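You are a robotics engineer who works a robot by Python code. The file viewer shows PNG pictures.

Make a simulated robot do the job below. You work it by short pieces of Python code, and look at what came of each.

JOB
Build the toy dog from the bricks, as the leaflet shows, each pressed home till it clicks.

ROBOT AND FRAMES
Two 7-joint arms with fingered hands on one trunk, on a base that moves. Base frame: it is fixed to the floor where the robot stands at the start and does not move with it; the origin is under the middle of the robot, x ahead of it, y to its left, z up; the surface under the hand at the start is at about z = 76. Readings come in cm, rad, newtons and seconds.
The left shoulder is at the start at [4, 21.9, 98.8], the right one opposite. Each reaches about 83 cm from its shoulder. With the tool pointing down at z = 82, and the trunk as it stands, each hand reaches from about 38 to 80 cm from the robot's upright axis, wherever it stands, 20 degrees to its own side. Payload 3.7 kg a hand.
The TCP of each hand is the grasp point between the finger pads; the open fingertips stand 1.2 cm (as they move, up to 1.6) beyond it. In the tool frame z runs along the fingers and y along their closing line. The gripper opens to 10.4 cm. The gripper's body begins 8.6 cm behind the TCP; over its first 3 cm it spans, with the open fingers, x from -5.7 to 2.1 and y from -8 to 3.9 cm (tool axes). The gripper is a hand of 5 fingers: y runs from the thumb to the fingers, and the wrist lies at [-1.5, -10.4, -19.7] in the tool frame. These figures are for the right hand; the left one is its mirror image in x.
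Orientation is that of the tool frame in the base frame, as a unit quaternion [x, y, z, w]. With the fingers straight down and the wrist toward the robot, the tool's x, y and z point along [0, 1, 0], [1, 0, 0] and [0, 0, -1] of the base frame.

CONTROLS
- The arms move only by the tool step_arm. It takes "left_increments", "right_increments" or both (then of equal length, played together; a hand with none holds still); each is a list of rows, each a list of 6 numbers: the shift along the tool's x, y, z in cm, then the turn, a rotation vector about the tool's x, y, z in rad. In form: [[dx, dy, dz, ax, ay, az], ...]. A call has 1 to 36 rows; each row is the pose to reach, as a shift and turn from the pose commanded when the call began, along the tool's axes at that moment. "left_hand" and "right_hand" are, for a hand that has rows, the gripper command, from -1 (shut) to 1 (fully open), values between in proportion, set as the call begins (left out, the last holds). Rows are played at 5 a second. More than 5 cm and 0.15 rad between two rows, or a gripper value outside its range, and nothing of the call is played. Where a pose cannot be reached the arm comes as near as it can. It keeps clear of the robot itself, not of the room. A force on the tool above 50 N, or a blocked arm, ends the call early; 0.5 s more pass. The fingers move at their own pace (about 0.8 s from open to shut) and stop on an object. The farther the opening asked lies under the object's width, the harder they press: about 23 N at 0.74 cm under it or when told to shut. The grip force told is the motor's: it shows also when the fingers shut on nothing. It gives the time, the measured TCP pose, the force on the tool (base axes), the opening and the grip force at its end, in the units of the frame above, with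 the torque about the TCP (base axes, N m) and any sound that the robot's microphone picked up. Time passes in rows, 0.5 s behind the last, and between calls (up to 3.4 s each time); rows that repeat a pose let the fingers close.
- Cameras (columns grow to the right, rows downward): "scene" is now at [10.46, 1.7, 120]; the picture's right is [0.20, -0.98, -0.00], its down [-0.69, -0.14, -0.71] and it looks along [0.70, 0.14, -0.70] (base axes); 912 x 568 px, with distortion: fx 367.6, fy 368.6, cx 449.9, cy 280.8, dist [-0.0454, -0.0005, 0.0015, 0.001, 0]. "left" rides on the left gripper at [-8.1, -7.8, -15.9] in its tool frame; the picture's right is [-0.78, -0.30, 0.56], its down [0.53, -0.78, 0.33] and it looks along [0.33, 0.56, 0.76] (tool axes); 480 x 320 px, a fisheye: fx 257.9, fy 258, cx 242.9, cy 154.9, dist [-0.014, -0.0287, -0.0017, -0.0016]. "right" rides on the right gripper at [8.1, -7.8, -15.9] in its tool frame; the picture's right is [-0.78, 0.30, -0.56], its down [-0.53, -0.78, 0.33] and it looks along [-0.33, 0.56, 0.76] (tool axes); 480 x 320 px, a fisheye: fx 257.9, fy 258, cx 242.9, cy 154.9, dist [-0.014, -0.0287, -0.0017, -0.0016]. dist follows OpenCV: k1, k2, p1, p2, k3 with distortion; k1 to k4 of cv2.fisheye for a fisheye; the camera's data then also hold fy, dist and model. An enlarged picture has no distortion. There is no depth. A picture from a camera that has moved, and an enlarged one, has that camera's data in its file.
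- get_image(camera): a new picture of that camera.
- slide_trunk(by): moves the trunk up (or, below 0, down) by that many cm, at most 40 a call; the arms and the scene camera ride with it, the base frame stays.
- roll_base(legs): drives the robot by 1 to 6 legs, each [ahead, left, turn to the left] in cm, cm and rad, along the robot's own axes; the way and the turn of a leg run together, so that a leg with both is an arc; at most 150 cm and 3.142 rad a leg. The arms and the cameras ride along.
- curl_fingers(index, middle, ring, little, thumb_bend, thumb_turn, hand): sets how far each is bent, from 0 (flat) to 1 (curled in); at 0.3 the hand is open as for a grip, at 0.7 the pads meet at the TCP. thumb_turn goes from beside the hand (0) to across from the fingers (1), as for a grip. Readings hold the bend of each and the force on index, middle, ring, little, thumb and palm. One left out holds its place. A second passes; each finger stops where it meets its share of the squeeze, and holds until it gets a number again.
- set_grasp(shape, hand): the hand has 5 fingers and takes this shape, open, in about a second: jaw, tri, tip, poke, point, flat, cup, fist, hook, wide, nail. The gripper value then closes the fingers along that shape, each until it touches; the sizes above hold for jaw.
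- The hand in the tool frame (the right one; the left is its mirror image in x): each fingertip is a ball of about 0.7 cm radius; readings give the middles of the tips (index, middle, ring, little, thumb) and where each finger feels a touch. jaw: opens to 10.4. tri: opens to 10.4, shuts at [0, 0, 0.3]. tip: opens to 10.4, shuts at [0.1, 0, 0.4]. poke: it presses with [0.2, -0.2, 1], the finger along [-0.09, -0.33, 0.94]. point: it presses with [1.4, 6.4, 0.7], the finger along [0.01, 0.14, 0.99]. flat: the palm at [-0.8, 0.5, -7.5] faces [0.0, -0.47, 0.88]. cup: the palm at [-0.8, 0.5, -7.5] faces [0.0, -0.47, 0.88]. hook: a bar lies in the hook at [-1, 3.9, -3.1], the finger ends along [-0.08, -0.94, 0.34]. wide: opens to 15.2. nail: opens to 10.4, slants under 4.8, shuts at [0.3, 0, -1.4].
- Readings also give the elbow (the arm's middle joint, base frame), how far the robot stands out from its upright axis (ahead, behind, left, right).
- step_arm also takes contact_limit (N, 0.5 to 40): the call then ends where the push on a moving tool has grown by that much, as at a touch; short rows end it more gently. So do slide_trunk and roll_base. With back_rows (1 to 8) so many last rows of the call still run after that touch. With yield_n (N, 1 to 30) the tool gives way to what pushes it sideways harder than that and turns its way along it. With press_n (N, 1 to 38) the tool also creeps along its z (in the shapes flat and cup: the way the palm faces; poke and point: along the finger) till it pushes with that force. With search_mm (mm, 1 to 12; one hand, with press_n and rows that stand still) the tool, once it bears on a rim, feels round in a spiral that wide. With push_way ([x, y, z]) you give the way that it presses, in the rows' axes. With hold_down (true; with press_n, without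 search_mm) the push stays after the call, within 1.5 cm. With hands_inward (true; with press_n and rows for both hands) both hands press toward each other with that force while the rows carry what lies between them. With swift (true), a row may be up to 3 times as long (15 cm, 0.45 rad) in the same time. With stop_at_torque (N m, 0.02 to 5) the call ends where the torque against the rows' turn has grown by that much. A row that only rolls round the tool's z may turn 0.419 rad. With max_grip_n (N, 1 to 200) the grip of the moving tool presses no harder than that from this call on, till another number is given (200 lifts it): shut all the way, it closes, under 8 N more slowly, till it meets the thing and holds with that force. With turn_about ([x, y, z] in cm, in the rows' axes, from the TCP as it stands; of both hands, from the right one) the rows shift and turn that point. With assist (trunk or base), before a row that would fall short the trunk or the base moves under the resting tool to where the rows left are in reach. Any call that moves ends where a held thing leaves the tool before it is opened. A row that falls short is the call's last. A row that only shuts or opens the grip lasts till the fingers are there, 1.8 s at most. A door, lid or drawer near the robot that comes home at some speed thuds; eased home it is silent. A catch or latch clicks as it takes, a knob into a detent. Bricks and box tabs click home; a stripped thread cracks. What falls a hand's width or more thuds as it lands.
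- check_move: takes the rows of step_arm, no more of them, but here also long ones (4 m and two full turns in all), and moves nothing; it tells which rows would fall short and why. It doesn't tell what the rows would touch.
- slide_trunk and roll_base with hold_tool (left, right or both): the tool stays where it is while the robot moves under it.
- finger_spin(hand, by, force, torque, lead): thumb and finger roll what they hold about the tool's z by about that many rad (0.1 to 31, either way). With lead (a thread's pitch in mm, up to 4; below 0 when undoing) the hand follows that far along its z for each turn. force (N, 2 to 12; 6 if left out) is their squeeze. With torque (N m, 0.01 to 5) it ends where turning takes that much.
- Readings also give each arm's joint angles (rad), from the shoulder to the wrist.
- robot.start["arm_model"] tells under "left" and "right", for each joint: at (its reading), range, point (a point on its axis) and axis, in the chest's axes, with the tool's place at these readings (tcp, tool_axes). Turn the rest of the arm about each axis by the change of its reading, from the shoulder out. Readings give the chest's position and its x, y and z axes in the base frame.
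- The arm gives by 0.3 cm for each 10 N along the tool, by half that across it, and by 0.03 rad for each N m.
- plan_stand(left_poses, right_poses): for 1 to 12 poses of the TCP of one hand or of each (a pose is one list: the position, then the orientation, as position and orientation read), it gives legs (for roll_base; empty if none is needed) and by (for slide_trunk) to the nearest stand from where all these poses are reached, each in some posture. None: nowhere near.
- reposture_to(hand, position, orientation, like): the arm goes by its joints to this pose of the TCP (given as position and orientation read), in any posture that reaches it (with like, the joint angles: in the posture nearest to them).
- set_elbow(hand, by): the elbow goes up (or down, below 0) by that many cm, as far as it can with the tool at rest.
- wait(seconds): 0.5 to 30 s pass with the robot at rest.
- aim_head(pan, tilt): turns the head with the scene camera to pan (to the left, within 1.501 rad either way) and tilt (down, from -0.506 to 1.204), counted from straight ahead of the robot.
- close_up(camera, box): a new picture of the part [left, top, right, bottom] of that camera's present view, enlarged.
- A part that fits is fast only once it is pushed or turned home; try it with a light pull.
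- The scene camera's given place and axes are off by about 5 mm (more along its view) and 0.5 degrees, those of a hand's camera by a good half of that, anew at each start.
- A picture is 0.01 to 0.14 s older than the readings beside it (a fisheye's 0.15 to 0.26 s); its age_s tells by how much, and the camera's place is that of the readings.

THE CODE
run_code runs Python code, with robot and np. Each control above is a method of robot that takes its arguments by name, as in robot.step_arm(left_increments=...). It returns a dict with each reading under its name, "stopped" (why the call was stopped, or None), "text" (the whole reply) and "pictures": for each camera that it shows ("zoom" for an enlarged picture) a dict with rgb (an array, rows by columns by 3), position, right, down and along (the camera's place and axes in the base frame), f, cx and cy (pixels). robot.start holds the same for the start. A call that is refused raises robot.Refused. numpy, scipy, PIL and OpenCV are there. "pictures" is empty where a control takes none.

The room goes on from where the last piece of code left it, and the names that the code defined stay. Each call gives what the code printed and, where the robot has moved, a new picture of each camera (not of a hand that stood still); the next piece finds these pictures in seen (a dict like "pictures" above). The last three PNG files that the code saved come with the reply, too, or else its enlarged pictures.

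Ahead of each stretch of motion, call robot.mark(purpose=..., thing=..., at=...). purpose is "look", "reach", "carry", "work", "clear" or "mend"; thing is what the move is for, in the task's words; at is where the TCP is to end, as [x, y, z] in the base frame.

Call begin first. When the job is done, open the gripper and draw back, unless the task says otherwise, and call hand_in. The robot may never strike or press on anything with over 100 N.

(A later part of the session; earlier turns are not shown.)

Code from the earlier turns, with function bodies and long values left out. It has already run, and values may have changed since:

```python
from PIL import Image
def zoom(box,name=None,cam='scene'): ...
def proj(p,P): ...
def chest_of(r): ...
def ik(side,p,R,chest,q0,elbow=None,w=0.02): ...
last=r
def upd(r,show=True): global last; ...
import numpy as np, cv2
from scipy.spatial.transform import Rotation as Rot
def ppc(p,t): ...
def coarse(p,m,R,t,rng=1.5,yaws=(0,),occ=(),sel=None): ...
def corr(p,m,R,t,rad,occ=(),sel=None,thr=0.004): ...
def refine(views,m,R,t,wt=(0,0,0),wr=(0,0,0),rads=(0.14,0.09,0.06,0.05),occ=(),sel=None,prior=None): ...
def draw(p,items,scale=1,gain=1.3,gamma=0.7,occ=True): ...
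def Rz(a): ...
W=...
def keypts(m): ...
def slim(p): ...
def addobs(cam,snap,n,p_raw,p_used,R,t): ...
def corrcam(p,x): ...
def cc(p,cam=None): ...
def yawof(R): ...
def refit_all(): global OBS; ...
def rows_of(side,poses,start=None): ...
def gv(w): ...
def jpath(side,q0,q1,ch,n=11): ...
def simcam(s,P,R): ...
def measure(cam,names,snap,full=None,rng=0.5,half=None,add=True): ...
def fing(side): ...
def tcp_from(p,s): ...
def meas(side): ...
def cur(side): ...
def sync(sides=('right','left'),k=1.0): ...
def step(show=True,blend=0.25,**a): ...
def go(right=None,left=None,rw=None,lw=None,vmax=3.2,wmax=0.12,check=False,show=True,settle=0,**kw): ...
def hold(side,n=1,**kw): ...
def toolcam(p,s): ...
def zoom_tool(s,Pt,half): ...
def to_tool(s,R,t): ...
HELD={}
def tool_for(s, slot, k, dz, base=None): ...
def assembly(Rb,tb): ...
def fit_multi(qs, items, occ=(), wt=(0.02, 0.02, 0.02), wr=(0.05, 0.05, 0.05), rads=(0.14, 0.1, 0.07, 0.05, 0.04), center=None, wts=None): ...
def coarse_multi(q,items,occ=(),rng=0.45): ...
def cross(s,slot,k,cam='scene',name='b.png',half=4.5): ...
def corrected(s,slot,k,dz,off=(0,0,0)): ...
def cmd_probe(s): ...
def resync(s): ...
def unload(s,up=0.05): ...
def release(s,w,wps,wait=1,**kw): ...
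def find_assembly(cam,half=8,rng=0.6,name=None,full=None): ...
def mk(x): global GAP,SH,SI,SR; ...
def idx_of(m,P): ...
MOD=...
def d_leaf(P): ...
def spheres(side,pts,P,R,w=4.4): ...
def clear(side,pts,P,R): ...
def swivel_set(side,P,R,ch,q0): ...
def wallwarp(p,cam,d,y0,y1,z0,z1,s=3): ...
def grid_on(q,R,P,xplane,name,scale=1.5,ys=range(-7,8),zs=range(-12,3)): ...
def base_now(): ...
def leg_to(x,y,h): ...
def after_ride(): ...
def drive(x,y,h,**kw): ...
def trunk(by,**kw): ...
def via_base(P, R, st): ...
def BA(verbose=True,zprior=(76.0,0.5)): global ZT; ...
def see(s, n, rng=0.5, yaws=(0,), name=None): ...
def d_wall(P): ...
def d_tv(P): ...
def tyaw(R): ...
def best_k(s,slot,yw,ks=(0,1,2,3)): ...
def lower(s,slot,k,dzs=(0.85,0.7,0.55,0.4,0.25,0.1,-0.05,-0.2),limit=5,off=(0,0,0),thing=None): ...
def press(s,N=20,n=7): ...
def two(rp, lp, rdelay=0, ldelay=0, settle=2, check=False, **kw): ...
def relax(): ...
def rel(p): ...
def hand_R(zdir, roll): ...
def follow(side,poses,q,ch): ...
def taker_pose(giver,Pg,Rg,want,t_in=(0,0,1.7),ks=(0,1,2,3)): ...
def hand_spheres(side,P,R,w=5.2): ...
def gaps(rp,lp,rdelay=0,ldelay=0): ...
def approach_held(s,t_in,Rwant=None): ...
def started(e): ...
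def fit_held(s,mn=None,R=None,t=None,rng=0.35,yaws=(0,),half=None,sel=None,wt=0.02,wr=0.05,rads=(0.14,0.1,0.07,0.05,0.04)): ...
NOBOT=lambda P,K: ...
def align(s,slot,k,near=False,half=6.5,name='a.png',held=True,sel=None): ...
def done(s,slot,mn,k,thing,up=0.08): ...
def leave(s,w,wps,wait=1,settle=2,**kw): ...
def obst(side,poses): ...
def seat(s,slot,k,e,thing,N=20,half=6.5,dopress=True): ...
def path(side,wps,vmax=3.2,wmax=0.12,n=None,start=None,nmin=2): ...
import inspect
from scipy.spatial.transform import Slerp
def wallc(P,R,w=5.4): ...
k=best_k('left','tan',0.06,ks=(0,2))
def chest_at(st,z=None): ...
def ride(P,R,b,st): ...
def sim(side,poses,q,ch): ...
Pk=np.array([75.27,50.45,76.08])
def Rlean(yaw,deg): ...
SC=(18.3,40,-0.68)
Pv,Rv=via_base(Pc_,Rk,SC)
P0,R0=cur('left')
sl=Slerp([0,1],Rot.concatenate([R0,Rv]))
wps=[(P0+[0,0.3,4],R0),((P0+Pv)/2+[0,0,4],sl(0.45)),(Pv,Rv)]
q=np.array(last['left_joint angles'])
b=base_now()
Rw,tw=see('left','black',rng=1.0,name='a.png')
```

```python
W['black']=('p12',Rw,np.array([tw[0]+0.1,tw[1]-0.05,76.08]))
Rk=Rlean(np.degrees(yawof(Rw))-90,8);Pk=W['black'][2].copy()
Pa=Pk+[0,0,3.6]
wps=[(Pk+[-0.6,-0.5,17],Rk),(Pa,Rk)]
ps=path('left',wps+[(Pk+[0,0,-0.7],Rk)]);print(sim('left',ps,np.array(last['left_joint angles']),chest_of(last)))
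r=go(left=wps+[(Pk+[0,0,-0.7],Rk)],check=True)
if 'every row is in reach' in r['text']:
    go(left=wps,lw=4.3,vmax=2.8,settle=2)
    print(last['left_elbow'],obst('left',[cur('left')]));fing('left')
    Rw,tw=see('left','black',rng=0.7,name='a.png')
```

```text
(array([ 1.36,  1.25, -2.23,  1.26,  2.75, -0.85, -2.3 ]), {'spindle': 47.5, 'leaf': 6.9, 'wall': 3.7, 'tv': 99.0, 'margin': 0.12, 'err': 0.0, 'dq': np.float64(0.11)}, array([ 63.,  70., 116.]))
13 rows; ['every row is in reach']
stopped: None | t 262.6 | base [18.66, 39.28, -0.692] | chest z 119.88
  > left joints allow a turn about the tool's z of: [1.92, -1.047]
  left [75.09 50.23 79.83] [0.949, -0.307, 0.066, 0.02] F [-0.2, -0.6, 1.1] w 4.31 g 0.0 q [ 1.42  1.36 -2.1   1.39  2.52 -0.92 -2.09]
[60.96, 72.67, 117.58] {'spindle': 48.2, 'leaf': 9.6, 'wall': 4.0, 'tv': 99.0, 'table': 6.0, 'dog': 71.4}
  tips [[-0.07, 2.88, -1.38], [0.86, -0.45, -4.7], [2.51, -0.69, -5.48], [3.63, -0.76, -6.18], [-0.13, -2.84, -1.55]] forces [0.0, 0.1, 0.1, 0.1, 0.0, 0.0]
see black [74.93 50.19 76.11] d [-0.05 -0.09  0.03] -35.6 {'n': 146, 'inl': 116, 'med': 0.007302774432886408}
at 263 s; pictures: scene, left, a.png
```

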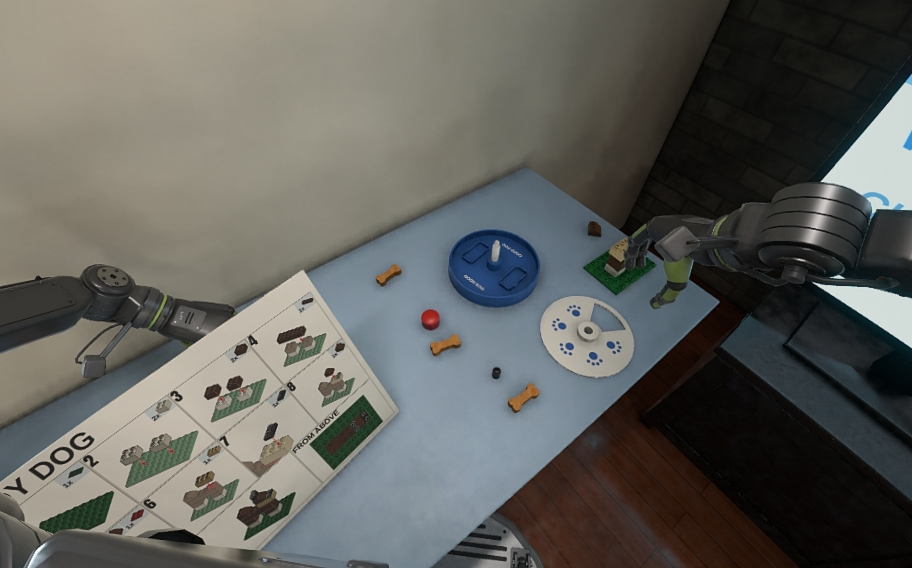

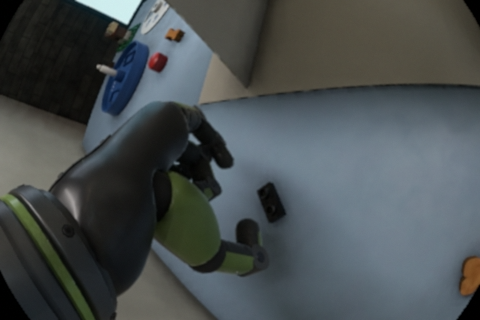

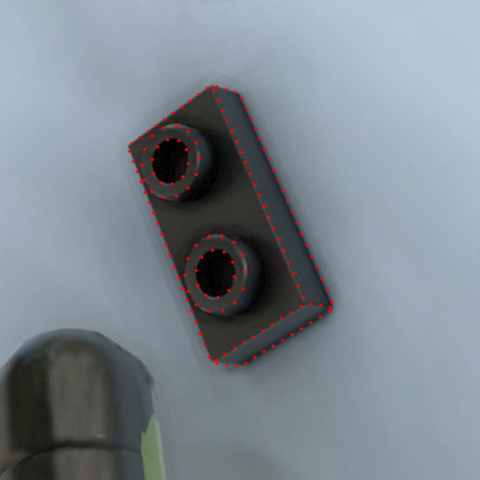

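```python
import cv2
q=toolcam(zoom_tool('left',np.array([0,0,-1.0]),4.5),'left')
im=q['rgb'].copy()
im=np.clip((im/255.)**0.6*255,0,255).astype(np.uint8)
im=cv2.resize(im,None,fx=2,fy=2,interpolation=cv2.INTER_CUBIC)
tips=np.array(last['left_fingertips'])
for c in(tips[0],tips[4]):
    u,v=proj(q,c)[0];d=np.linalg.norm(c-q['position'])
    cv2.circle(im,(int(u*2),int(v*2)),int(0.7/d*q['f']*2),(255,0,0),1)
    u2,v2=proj(q,c+[1,0,0])[0];cv2.line(im,(int(u*2),int(v*2)),(int(u2*2),int(v2*2)),(255,255,0),1)
    u2,v2=proj(q,c+[0,0,1])[0];cv2.line(im,(int(u*2),int(v*2)),(int(u2*2),int(v2*2)),(0,255,255),1)
Image.fromarray(im).save('a.png')
```

```text
at 263 s; pictures: a.png
```

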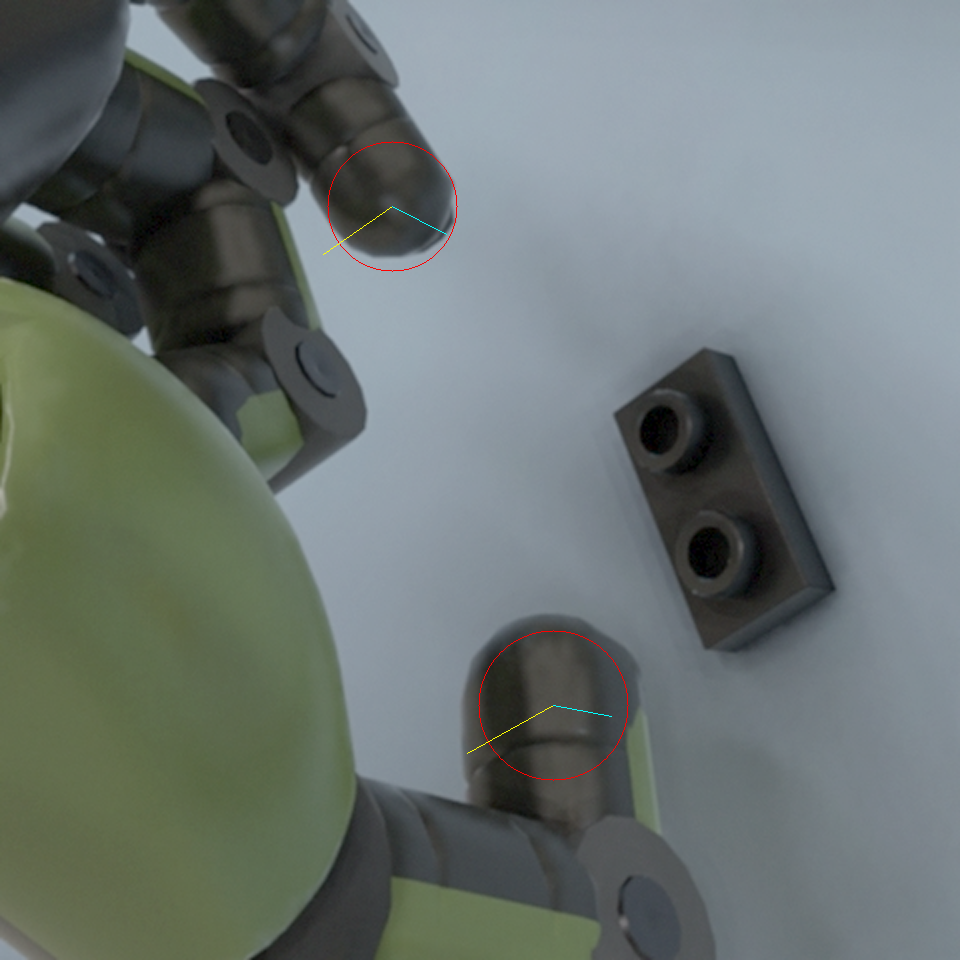

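```python
Rk=Rlean(np.degrees(yawof(Rw))-90,8)
ct=np.array([-0.08,0.1,-1.4]);Pg=np.array([tw[0],tw[1],76.08+0.7])-Rk.apply(ct);print(Pg)
poses=[(Pg+[0,0,d],Rk) for d in (3.4,2.6,1.9,1.3,0.9,0.6,0.4,0.2,0.0,-0.15,-0.3,-0.45)]
step(left_increments=rows_of('left',poses),contact_limit=2.5);resync('left');fing('left')
Rw2,tw2=see('left','black',rng=0.5,name='a.png');Rh,th=to_tool('left',Rw2,tw2);print(th,th+Rh.apply([0,0,0.7]),np.degrees(yawof(Rh)))
```

```text
[75.21 50.11 75.4 ]
stopped: stopped in row 11 (left hand): the force on the tool changed by as much as was asked; the commanded pose now lies on the row's line, as far along as the tool got | t 265.7 | base [18.66, 39.28, -0.692] | chest z 119.91
  > left joints allow a turn about the tool's z of: [1.92, -1.571]
  > stopped in row 11 (left hand): the force on the tool changed by as much as was asked; the commanded pose now lies on the row's line, as far along as the tool got
  left [75.19 50.08 75.51] [0.949, -0.307, 0.066, 0.022] F [0.6, 0.1, 1.7] w 4.34 g 0.0 q [ 1.21  1.28 -1.99  1.27  2.6  -0.88 -2.2 ]
  tips [[-0.09, 2.79, -1.47], [0.86, -0.45, -4.7], [2.51, -0.69, -5.48], [3.63, -0.76, -6.18], [-0.13, -2.84, -1.55]] forces [1.2, 0.0, 0.0, 0.0, 0.0, 0.1]
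see black [75.09 50.28 75.99] d [ 0.11 -0.   -0.09] -35.8 {'n': 145, 'inl': 126, 'med': 0.008007820616424117}
[-0.12 -0.04 -0.62] [-0.02 -0.04 -1.31] -0.08635079178367283
at 266 s; pictures: scene, left, a.png
```

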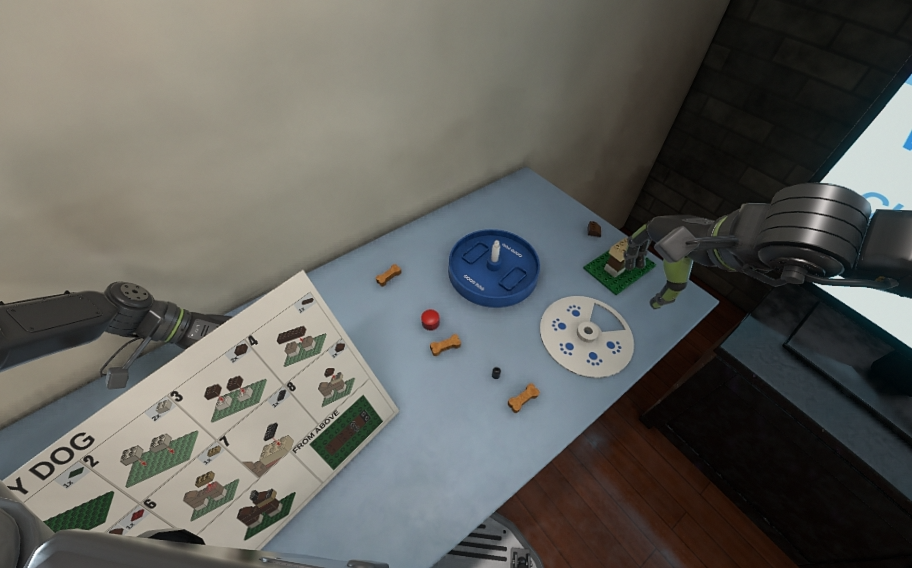

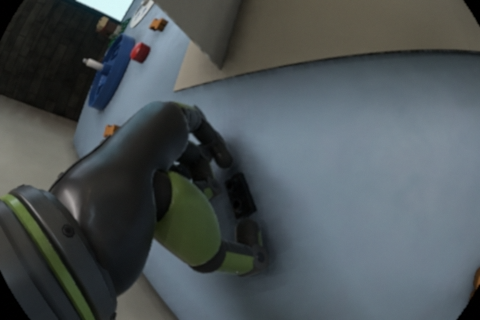

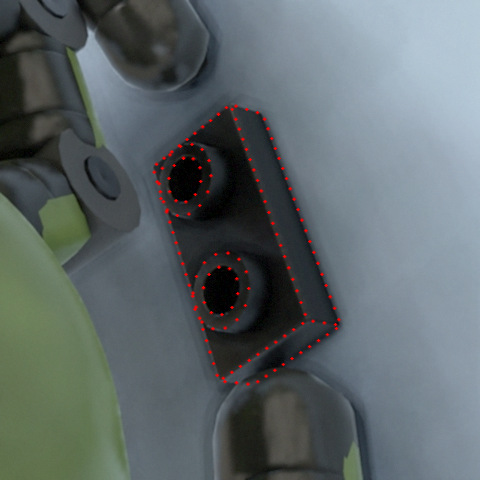

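```python
way=cur('left')[1].inv().apply([0,0,-1]).tolist()
hold('left',3,left_hand=-1,max_grip_n=5,press_n=3,push_way=way);fing('left')
im=fit_held('left','p12',Rh,th+[0,0.1,0],rng=0.4);Image.fromarray(im).save('a.png')
```

```text
stopped: None | t 267.9 | base [18.66, 39.28, -0.692] | chest z 119.91
  > left joints allow a turn about the tool's z of: [1.92, -1.571]
  left [75.22 50.08 75.53] [0.95, -0.306, 0.066, 0.021] F [0.7, 0.6, 4.0] w 2.64 g 4.3 q [ 1.21  1.28 -1.99  1.27  2.6  -0.88 -2.2 ]
  tips [[-0.33, 1.94, -1.46], [0.89, -0.28, -5.71], [2.44, -0.57, -6.41], [3.74, -0.57, -6.91], [-0.14, -2.28, -1.45]] forces [5.9, 0.0, 0.0, 0.0, 7.1, 0.0]
held p12 [-0.14  0.09 -0.52] axis [ 0.17 -0.02 -0.99] yaw 1.1 {'n': 122, 'inl': 112, 'med': 0.009138783080373648}
at 268 s; pictures: scene, left, a.png
```

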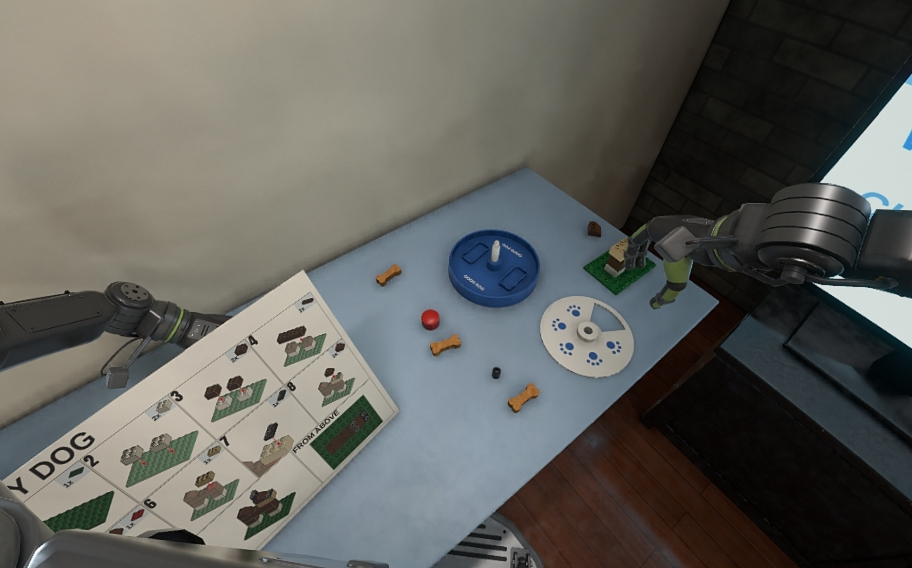

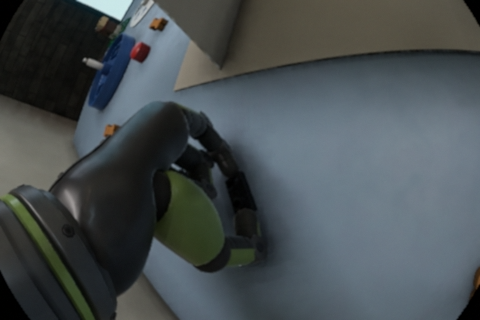

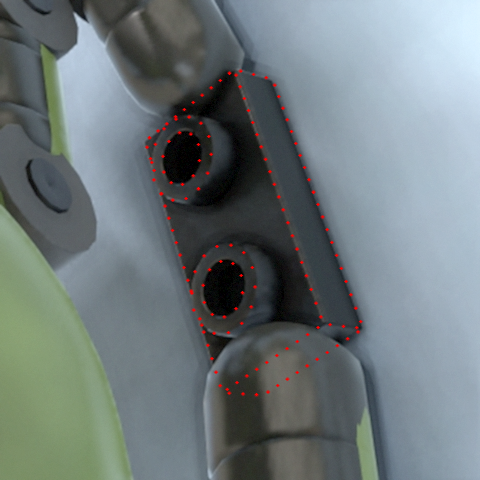

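```python
resync('left');P0,R0=cur('left')
kb=best_k('left','black',0.06,ks=(0,2));Pt,Rt_=tool_for('left','black',kb,0);print(kb,Pt,np.degrees(tyaw(Rt_)),Rt_.apply([0,0,1]))
robot.mark(purpose='carry',thing='black 1x2 plate',at=Pt.tolist())
step(left_increments=rows_of('left',[(P0+[0,0,d],R0) for d in (0.4,1.1,1.9,2.8,3.8)]));fing('left')
im=fit_held('left',rng=0.4);Image.fromarray(im).save('a.png')
```

```text
0 [ 51.92 -23.89  84.51] 4.0771301917318095 [-0.03  0.17 -0.99]
stopped: None | t 269.2 | base [18.66, 39.28, -0.692] | chest z 119.91
  > left joints allow a turn about the tool's z of: [1.92, -1.047]
  left [75.2  50.08 79.23] [0.949, -0.307, 0.066, 0.021] F [-0.5, 0.3, 0.1] w 2.57 g 5.2 q [ 1.3   1.36 -1.97  1.38  2.49 -0.92 -2.08]
  tips [[-0.3, 1.86, -1.3], [0.89, -0.28, -5.71], [2.46, -0.51, -6.39], [3.74, -0.57, -6.91], [-0.15, -2.25, -1.38]] forces [4.8, 0.1, 0.0, 0.0, 4.8, 0.0]
held p12 [0.23 0.52 0.25] axis [ 0.2  -0.08 -0.98] yaw 3.5 {'n': 99, 'inl': 88, 'med': 0.006521136995351232}
at 269 s; pictures: scene, left, a.png
```

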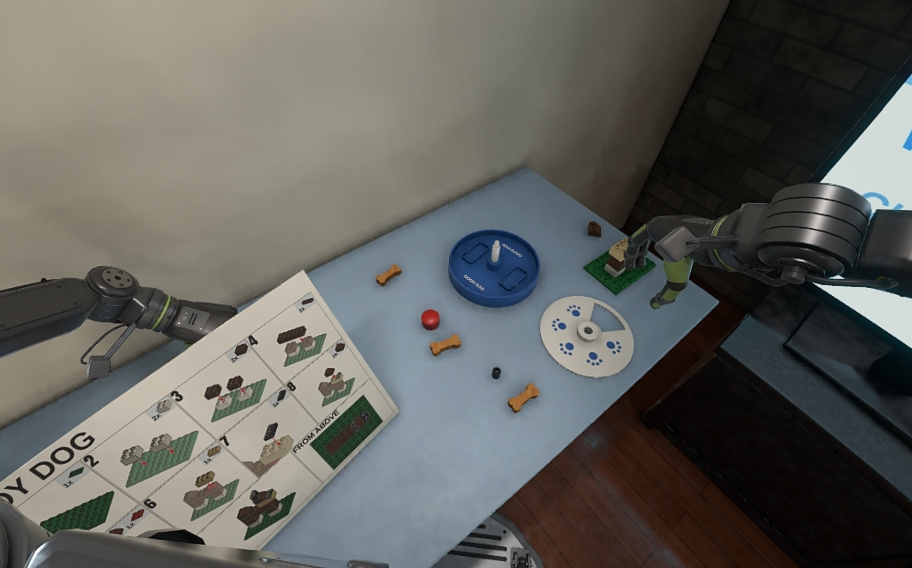

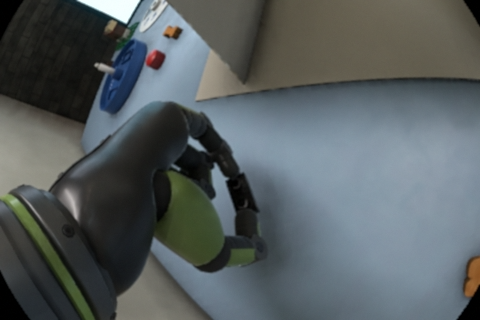

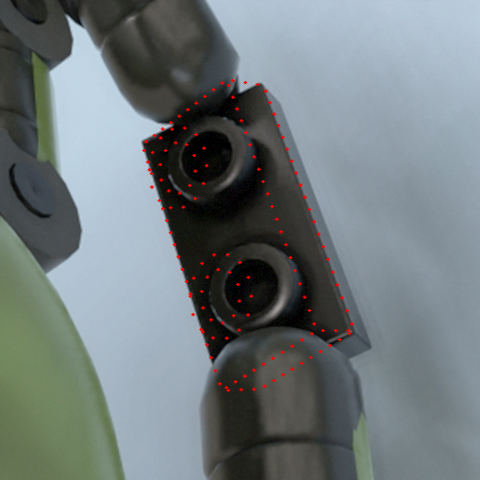

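```python
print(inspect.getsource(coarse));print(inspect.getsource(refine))
def fit_pinch(s,mn,c0,tilts,yaw=0,half=2.8,sel=None,rng=0.3,hh=None):
    m=MOD[mn];hh=hh or m.h;q=toolcam(zoom_tool(s,np.array(c0),half),s);best=None
    for a in tilts:
        R=Rot.from_rotvec([0,np.radians(a),0])*Rot.from_rotvec([0,0,np.radians(yaw)])*Rot.from_rotvec([np.pi,0,0])
        t=np.array(c0)-R.apply([0,0,hh])
        R1,t1,sc=coarse(q,m,R,t,rng,(0,),sel=sel)
        if best is None or sc>best[0]: best=(sc,R1,t1,a)
    sc,R1,t1,a=best;R1,t1,inf=refine([q],m,R1,t1,wt=(.05,.05,.15),wr=(.05,)*3,sel=sel,rads=(0.1,0.07,0.05,0.04))
    HELD[s]=(mn,R1,t1);print('pinch',a,t1,'top',t1+R1.apply([0,0,hh]),'axis',np.round(R1.apply([0,0,1]),3),'yaw',round(np.degrees(yawof(R1)),1),inf)
    return draw(q,[(m,R1,t1)])
im=fit_pinch('left','p12',[-0.1,0.1,-1.1],range(-15,45,5));Image.fromarray(im).save('a.png')
```

```text
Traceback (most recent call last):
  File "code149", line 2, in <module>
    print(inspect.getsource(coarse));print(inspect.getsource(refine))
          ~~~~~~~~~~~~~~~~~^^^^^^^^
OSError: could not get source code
at 269 s; pictures: none, as the robot has not moved
```

```python
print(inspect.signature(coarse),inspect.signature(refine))
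def fit_pinch(s,mn,c0,tilts,yaw=0,half=2.8,sel=None,rng=0.3,hh=None,verbose=False):
    m=MOD[mn];hh=hh or m.h;q=toolcam(zoom_tool(s,np.array(c0),half),s);out=[]
    for a in tilts:
        R=Rot.from_rotvec([0,np.radians(a),0])*Rot.from_rotvec([0,0,np.radians(yaw)])*Rot.from_rotvec([np.pi,0,0])
        t=np.array(c0)-R.apply([0,0,hh])
        R1,t1,sc=coarse(q,m,R,t,rng,(0,),sel=sel)
        R1,t1,inf=refine([q],m,R1,t1,wt=(.1,.1,.25),wr=(.05,)*3,sel=sel,rads=(0.1,0.07,0.05,0.04))
        out.append((inf['inl']/max(inf['n'],1)*min(inf['n'],120)-800*inf['med'],R1,t1,a,inf,sc))
        if verbose: print(a,round(float(sc),2),t1,np.round(R1.apply([0,0,1]),2),inf)
    _,R1,t1,a,inf,sc=max(out,key=lambda o:o[0])
    HELD[s]=(mn,R1,t1);print('pinch',a,t1,'top',t1+R1.apply([0,0,hh]),'axis',np.round(R1.apply([0,0,1]),3),'yaw',round(np.degrees(yawof(R1)),1),inf)
    return draw(q,[(m,R1,t1)])
im=fit_pinch('left','p12',[-0.1,0.1,-1.1],range(-10,35,5),verbose=True);Image.fromarray(im).save('a.png')
```

```text
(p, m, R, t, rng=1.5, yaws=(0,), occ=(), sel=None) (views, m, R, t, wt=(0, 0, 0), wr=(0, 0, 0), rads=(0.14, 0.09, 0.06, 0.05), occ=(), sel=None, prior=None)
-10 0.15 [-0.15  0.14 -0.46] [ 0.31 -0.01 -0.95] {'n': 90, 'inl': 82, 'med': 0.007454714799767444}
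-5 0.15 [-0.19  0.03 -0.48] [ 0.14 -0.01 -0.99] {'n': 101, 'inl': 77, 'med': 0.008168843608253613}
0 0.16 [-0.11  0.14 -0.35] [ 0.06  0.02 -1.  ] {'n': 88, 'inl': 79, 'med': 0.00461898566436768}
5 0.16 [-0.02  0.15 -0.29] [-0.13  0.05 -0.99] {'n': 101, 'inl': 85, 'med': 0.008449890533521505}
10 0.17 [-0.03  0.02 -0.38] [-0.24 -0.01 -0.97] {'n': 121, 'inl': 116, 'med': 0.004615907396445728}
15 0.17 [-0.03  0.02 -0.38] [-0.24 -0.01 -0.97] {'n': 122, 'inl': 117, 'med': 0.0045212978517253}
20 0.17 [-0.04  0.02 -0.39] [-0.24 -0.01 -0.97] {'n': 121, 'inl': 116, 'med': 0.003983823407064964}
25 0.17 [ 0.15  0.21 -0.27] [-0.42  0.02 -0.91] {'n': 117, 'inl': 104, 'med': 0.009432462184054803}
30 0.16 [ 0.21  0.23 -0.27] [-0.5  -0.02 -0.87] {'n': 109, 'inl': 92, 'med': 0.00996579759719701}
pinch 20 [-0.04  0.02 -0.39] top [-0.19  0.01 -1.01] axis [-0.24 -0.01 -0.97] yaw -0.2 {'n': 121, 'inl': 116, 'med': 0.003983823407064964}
at 269 s; pictures: a.png
```

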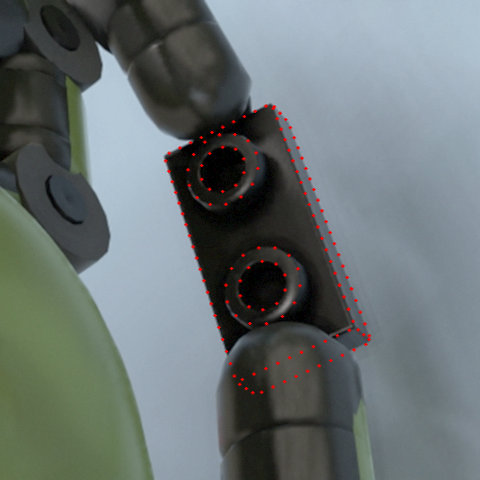

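```python
P0,R0=cur('left')
step(left_increments=rows_of('left',[(P0+[0,0,d],R0) for d in (0.3,0.8,1.4,2.0,2.6,3.0)]));fing('left')
im=fit_pinch('left','p12',[-0.19,0.01,-1.01],range(5,30,5));Image.fromarray(im).save('a.png')
```

```text
stopped: None | t 270.7 | base [18.66, 39.28, -0.692] | chest z 119.91
  > left joints allow a turn about the tool's z of: [1.92, -0.873]
  left [75.07 50.24 82.14] [0.949, -0.307, 0.066, 0.021] F [0.2, -0.9, 0.1] w 2.5 g 5.3 q [ 1.36  1.42 -1.94  1.44  2.41 -0.97 -1.99]
  tips [[-0.3, 1.86, -1.3], [0.89, -0.28, -5.71], [2.46, -0.51, -6.39], [3.74, -0.57, -6.91], [-0.03, -2.25, -1.47]] forces [4.9, 0.0, 0.0, 0.0, 4.7, 0.0]
pinch 20 [ 0.06  0.02 -0.36] top [-0.11 -0.   -0.98] axis [-0.27 -0.04 -0.96] yaw 2.7 {'n': 118, 'inl': 116, 'med': 0.0029677761159576915}
at 271 s; pictures: scene, left, a.png
```

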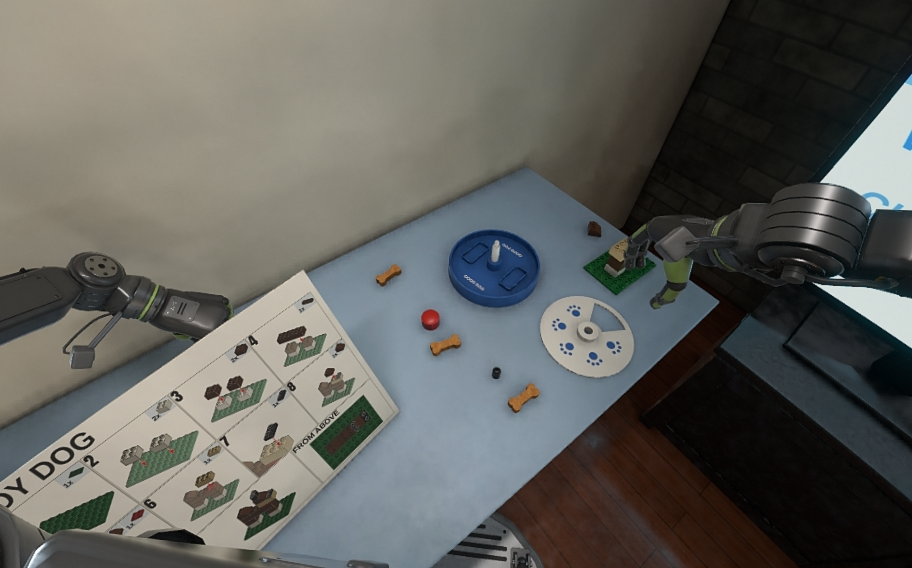

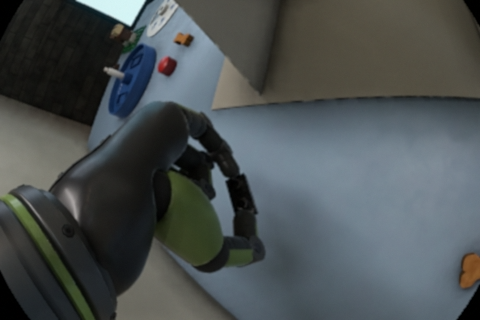

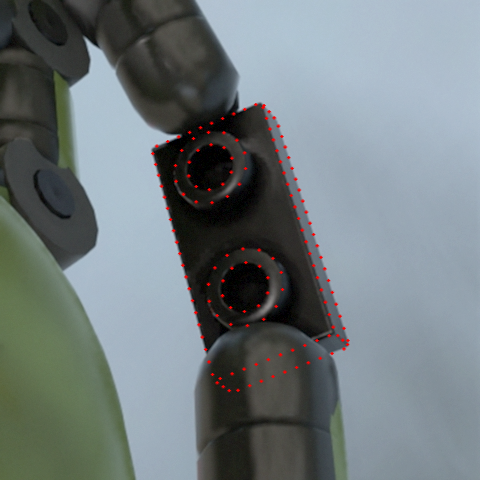

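```python
nrm=np.array([0.967,0.255,0])
def d_back(c):
    # rear of the leaflet stand, taken as a plane from the top edge down to the foot's rear edge
    A=np.array([65,33.15,102.4]);u=np.array([-10.7,40.6,0]);v=np.array([2.3,1.0,-26.4]);Q=c-A
    a=np.clip(Q@u/(u@u),0,1);b_=np.clip(Q@v/(v@v),0,1);return np.linalg.norm(Q-a[:,None]*u-b_[:,None]*v,axis=1)
def ride_check(sts):
    b=np.array(base_now());qL=np.array(last['left_joint angles']);qR=np.array(last['right_joint angles']);prev=b;rows=[]
    for st in sts:
        for f in np.linspace(0,1,9)[1:]:
            x=prev+(np.array(st)-prev)*f;ch=chest_at(x);P,R=ride(*cur('left'),b,x)
            q,e,pts=ik('left',P,R,ch,qL,w=0.05);S=np.r_[spheres('left',pts,P,R),hand_spheres('left',P,R,3)];c,r=S[:,:3],S[:,3]
            sp=np.c_[np.full(len(c),67.3),np.full(len(c),-3.5),np.clip(c[:,2],76,85)]
            _,o,_=sim('right',[ride(*cur('right'),b,x)],qR,ch)
            rows.append((x.round(2).tolist(),P.round(1).tolist(),*[round(float((d-r).min()),1) for d in(d_leaf(c),d_back(c),d_wall(c),np.linalg.norm(c-sp,axis=1)-1)],o['tv']))
        prev=np.array(st)
    for r_ in rows: print(r_)
ride_check([(11.5,-6.5,-0.62)])
print()
ride_check([(18.5,8,-0.66),(11.5,-6.5,-0.62)])
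```

```text
([17.76, 33.56, -0.68], [74.2, 44.9, 82.2], 8.9, 5.1, 4.8, 42.6, 48.6)
([16.87, 27.84, -0.67], [73.2, 39.7, 82.2], 7.3, 2.8, 6.2, 37.4, 42.8)
([15.98, 22.11, -0.66], [72.2, 34.5, 82.2], 5.3, 1.5, 7.6, 32.1, 37.0)
([15.08, 16.39, -0.66], [71.2, 29.3, 82.2], 3.1, 1.0, 8.9, 26.8, 31.2)
([14.18, 10.67, -0.65], [70.2, 24.1, 82.2], 1.0, -1.4, 10.3, 21.6, 25.5)
([13.29, 4.94, -0.64], [69.2, 18.8, 82.2], -0.8, -1.2, 11.7, 16.4, 19.8)
([12.4, -0.78, -0.63], [68.1, 13.6, 82.2], 3.2, 3.3, 13.1, 11.2, 14.2)
([11.5, -6.5, -0.62], [67.1, 8.4, 82.2], 7.6, 7.6, 14.5, 6.2, 8.7)

([18.64, 35.37, -0.69], [75.1, 46.5, 82.2], 9.7, 6.4, 3.8, 44.3, 50.4)
([18.62, 31.46, -0.68], [75.1, 42.8, 82.2], 9.1, 5.4, 4.1, 40.7, 46.5)
([18.6, 27.55, -0.68], [75.0, 39.1, 82.2], 8.4, 4.4, 4.4, 37.1, 42.5)
([18.58, 23.64, -0.68], [74.9, 35.4, 82.2], 7.7, 3.9, 4.7, 33.5, 38.5)
([18.56, 19.73, -0.67], [74.9, 31.7, 82.2], 6.9, 5.1, 5.0, 29.9, 34.6)
([18.54, 15.82, -0.67], [74.8, 28.0, 82.2], 6.1, 4.3, 5.3, 26.3, 30.7)
([18.52, 11.91, -0.66], [74.7, 24.4, 82.2], 5.1, 3.3, 5.6, 22.7, 26.7)
([18.5, 8.0, -0.66], [74.7, 20.7, 82.2], 4.2, 2.3, 5.9, 19.1, 22.8)
([17.62, 6.19, -0.66], [73.7, 19.1, 82.2], 3.3, 1.4, 7.0, 17.3, 21.0)
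([16.75, 4.38, -0.65], [72.8, 17.6, 82.2], 2.8, 1.2, 8.0, 15.6, 19.2)
([15.88, 2.56, -0.64], [71.8, 16.1, 82.2], 2.8, 1.8, 9.1, 14.0, 17.4)
([15.0, 0.75, -0.64], [70.9, 14.5, 82.2], 3.2, 3.0, 10.2, 12.3, 15.7)
([14.12, -1.06, -0.64], [70.0, 13.0, 82.2], 3.9, 3.9, 11.2, 10.7, 13.9)
([13.25, -2.88, -0.63], [69.0, 11.5, 82.2], 5.0, 5.0, 12.3, 9.1, 12.2)
([12.38, -4.69, -0.62], [68.1, 9.9, 82.2], 6.2, 6.2, 13.4, 7.7, 10.4)
([11.5, -6.5, -0.62], [67.1, 8.4, 82.2], 7.6, 7.6, 14.5, 6.2, 8.7)
at 271 s; pictures: none, as the robot has not moved
```

```python
ride_check([(19.8,0,-0.67),(11.5,-6.5,-0.62)])
b=np.array(base_now());x=np.array([19.6,8,-0.675]);P,R=ride(*cur('left'),b,x);q,e_,pts=ik('left',P,R,chest_at(x),np.array(last['left_joint angles']),w=0.05)
S=np.r_[spheres('left',pts,P,R),hand_spheres('left',P,R,3)];d=d_leaf(S[:,:3])-S[:,3];i=np.argsort(d)[:4];print(S[i].round(1),d[i].round(1))
# check the leaflet corner with the hand camera
pl=robot.get_image(camera='left')['pictures']['left'];pp=robot.get_image(camera='scene')['pictures']['scene']
print(proj(pl,np.array([65,33.15,102.4])),proj(pp,np.array([65,33.15,102.4])))
```

```text
([18.8, 34.37, -0.69], [75.3, 45.4, 82.2], 9.7, 6.3, 3.6, 43.3, 49.4)
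([18.94, 29.46, -0.69], [75.4, 40.6, 82.2], 9.0, 5.2, 3.8, 38.7, 44.5)
([19.09, 24.55, -0.68], [75.5, 35.9, 82.2], 8.2, 4.4, 4.0, 34.1, 39.6)
([19.23, 19.64, -0.68], [75.7, 31.1, 82.2], 7.5, 6.0, 4.2, 29.5, 34.6)
([19.37, 14.73, -0.68], [75.8, 26.4, 82.2], 6.6, 5.0, 4.3, 24.9, 29.7)
([19.52, 9.82, -0.68], [75.9, 21.6, 82.2], 5.6, 3.8, 4.5, 20.3, 24.8)
([19.66, 4.91, -0.67], [76.0, 16.9, 82.2], 5.2, 4.5, 4.7, 15.9, 20.0)
([19.8, 0.0, -0.67], [76.1, 12.1, 82.2], 6.2, 6.2, 4.8, 11.6, 15.2)
([18.76, -0.81, -0.66], [75.0, 11.6, 82.2], 6.0, 6.0, 6.0, 10.7, 14.3)
([17.73, -1.62, -0.66], [73.9, 11.2, 82.2], 5.8, 5.8, 7.2, 9.8, 13.5)
([16.69, -2.44, -0.65], [72.7, 10.7, 82.2], 5.8, 5.8, 8.4, 9.0, 12.7)
([15.65, -3.25, -0.64], [71.6, 10.3, 82.2], 5.9, 5.9, 9.6, 8.2, 11.9)
([14.61, -4.06, -0.64], [70.5, 9.8, 82.2], 6.2, 6.2, 10.8, 7.6, 11.1)
([13.58, -4.88, -0.63], [69.4, 9.3, 82.2], 6.6, 6.6, 12.0, 7.0, 10.3)
([12.54, -5.69, -0.63], [68.2, 8.9, 82.2], 7.1, 7.1, 13.3, 6.6, 9.5)
([11.5, -6.5, -0.62], [67.1, 8.4, 82.2], 7.6, 7.6, 14.5, 6.2, 8.7)
[[ 71.9  33.1  97.8   2.8]
 [ 71.   35.9 109.6   4.2]
 [ 71.9  33.1  97.8   2.6]
 [ 73.5  34.2 107.7   4.2]] [5.5 5.5 5.7 5.8]
[[51.95  0.93]] [[304.67 263.28]]
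at 271 s; pictures: none, as the robot has not moved
```

```python
def legs_to(sts):
    b=np.array(base_now());L=[]
    for x,y,h in sts:
        d=Rz(-b[2]).apply([x-b[0],y-b[1],0])[:2];th=h-b[2]
        if abs(th)>1e-3: d=np.linalg.solve(np.array([[np.sin(th),-(1-np.cos(th))],[1-np.cos(th),np.sin(th)]])/th,d)
        L.append([float(d[0]),float(d[1]),float(th)]);b=np.array([x,y,h])
    return L
L=legs_to([(19.6,0.5,-0.67),(11.5,-6.0,-0.62)]);print(L)
r=upd(robot.roll_base(legs=L));after_ride();fing('left')
im=fit_pinch('left','p12',[-0.15,0.01,-1.0],range(5,35,5));Image.fromarray(im).save('a.png')
```

```text
[[25.145569568222285, -29.538669994249, 0.02199999999999991], [-2.5651854603653295, -10.064904231854197, 0.050000000000000044]]
stopped: None | t 274.5 | base [11.19, -5.9, -0.62] | chest z 120.01
  right [ 34.8  -50.67 100.09] [0.835, 0.55, 0.0, 0.0] F [-0.4, -0.5, 0.1] w 5.36 g 0.0 q [ 2.08  1.1  -2.17  2.19 -2.03  0.92 -2.1 ]
  left [67.33  8.48 82.28] [0.959, -0.273, 0.068, 0.02] F [-0.4, -0.5, -0.7] w 2.55 g 5.2 q [ 1.36  1.42 -1.93  1.44  2.42 -0.97 -2.  ]
  tips [[-0.3, 1.86, -1.3], [0.89, -0.28, -5.71], [2.46, -0.51, -6.39], [3.74, -0.57, -6.91], [-0.18, -2.32, -1.38]] forces [5.2, 0.1, 0.1, 0.0, 5.2, 0.0]
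pinch 30 [-0.01  0.03 -0.37] top [-0.17  0.02 -0.99] axis [-0.26 -0.01 -0.97] yaw 0.4 {'n': 123, 'inl': 116, 'med': 0.003709569914109044}
at 275 s; pictures: scene, right, left, a.png
```

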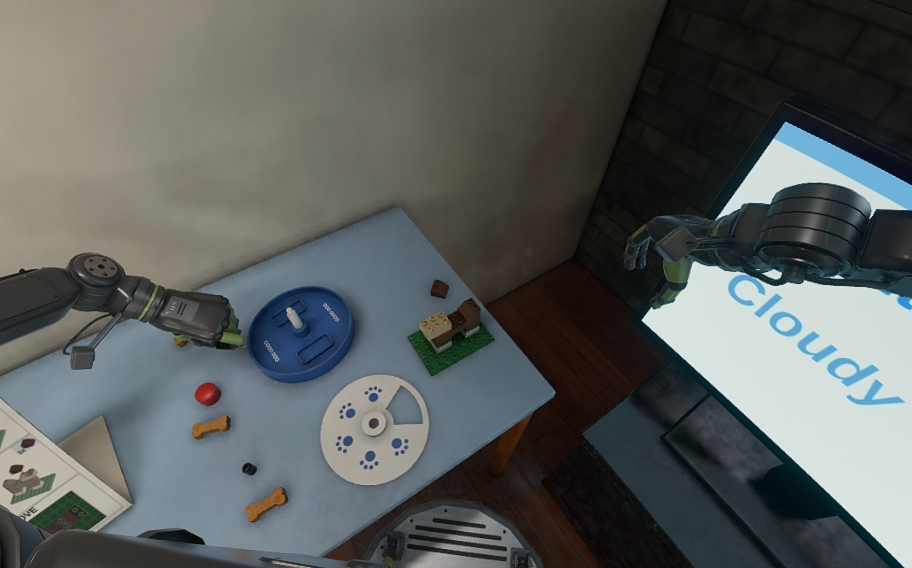

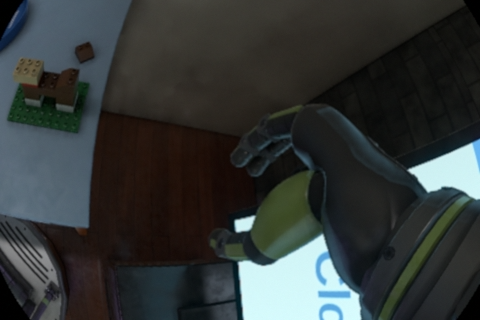

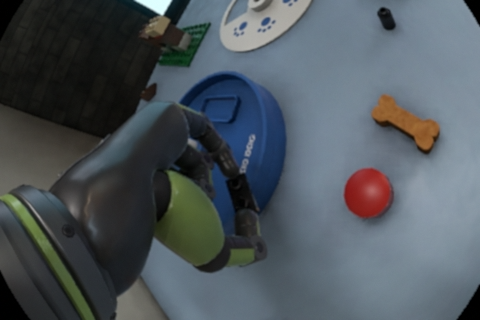

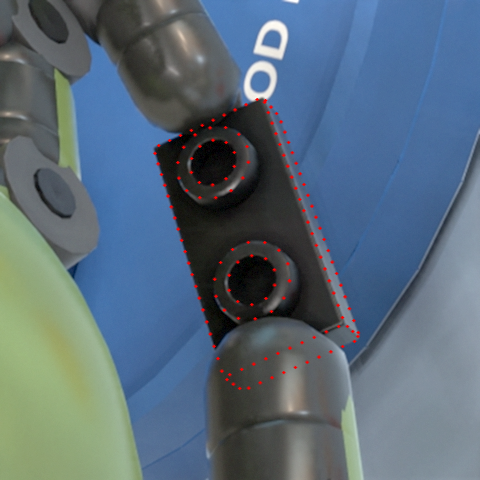

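```python
Rb_,tb_,_=find_assembly('scene')
W['base']=('base',Rz(yawof(Rb_)),np.array([tb_[0]+0.28,tb_[1]+0.1,76.07]))
kb=best_k('left','black',0.06,ks=(0,2));P1,R1=tool_for('left','black',kb,1.3);print(kb,P1,np.degrees(tyaw(R1)),R1.apply([0,0,1]))
P0,R0=cur('left');sl=Slerp([0,1],Rot.concatenate([R0,R1]))
wps=[(np.array([61,4,86.]),sl(0.2)),(np.array([54,-10,88.3]),sl(0.62)),(P1+[0.2,2.2,2.0],R1),(P1,R1)]
ps=path('left',wps,vmax=2.4);print(len(ps),obst('left',ps),gaps([cur('right')],ps).min(),sim('left',ps,np.array(last['left_joint angles']),chest_of(last)))
r=go(left=wps,vmax=2.4,check=True)
```

```text
scene base [ 51.91 -28.86  76.19] 92.4 {'n': 1942, 'inl': 1620, 'med': 0.0105}
0 [ 51.96 -24.05  85.93] 2.806721752592007 [ 0.   -0.26 -0.97]
22 {'spindle': 5.9, 'leaf': 7.6, 'wall': 15.9, 'tv': 36.6, 'table': 9.1, 'dog': 3.4} 15.7 (array([ 1.08,  0.55, -1.59,  2.07,  0.42, -1.73,  2.26]), {'spindle': 5.4, 'leaf': 7.6, 'wall': 15.6, 'tv': 36.4, 'margin': 0.11, 'err': 0.0, 'dq': np.float64(0.51)}, array([ 56.,   7., 107.]))
22 rows; ['every row is in reach']
at 275 s; pictures: scene, 570_zoom.png
```

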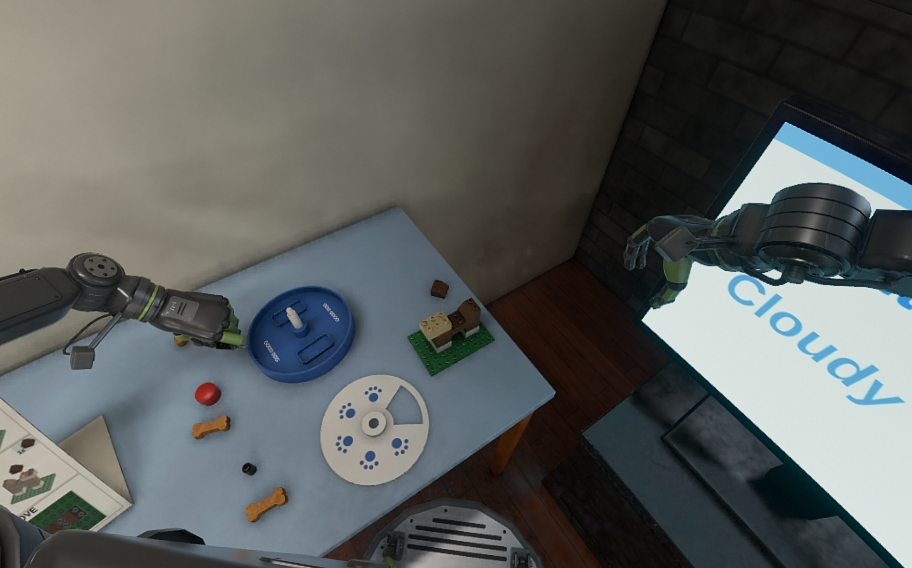

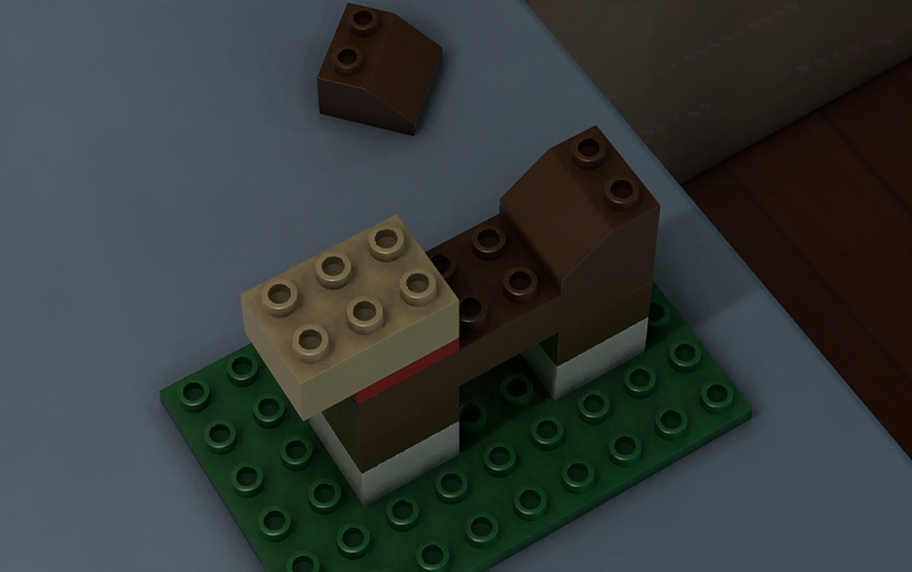

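```python
go(left=wps,vmax=2.4,settle=2)
def align_p(s,slot,k,mn,near=False,half=6.5,name='a.png',tilts=None):
    _,Rh,th=HELD[s];a0=-np.degrees(np.arcsin(Rh.apply([0,0,1])[0]))
    im=fit_pinch(s,mn,th+Rh.apply([0,0,MOD[mn].h]),tilts or [a0-6,a0-2,a0+2,a0+6],sel=NOBOT if near else None)
    Image.fromarray(im).save('h.png')
    return align(s,slot,k,held=False,half=half,name=name)
e,er=align_p('left','black',kb,'p12')
```

```text
stopped: None | t 280.0 | base [11.21, -5.89, -0.62] | chest z 120.01
  > left joints allow a turn about the tool's z of: [6.283, -0.873]
  left [ 51.84 -23.86  86.11] [0.684, 0.718, -0.092, 0.091] F [0.5, -0.4, 0.6] w 2.54 g 5.3 q [ 1.11  0.55 -1.62  2.08  0.44 -1.73  2.28]
pinch 8.94738092380013 [ 0.04  0.01 -0.33] top [-0.18  0.01 -0.94] axis [-0.33  0.   -0.94] yaw 1.2 {'n': 122, 'inl': 115, 'med': 0.004200176225074391}
assembly {'n': 1075, 'inl': 799, 'med': 0.0145} base in world [ 52.06 -28.81  76.13] axis [-0.  0.  1.] 92.56
brick minus slot (dog frame) [ 0.11 -0.1   1.25] rot deg [ 0.79 -4.58 -0.95]
at 280 s; pictures: scene, left, h.png, a.png
```

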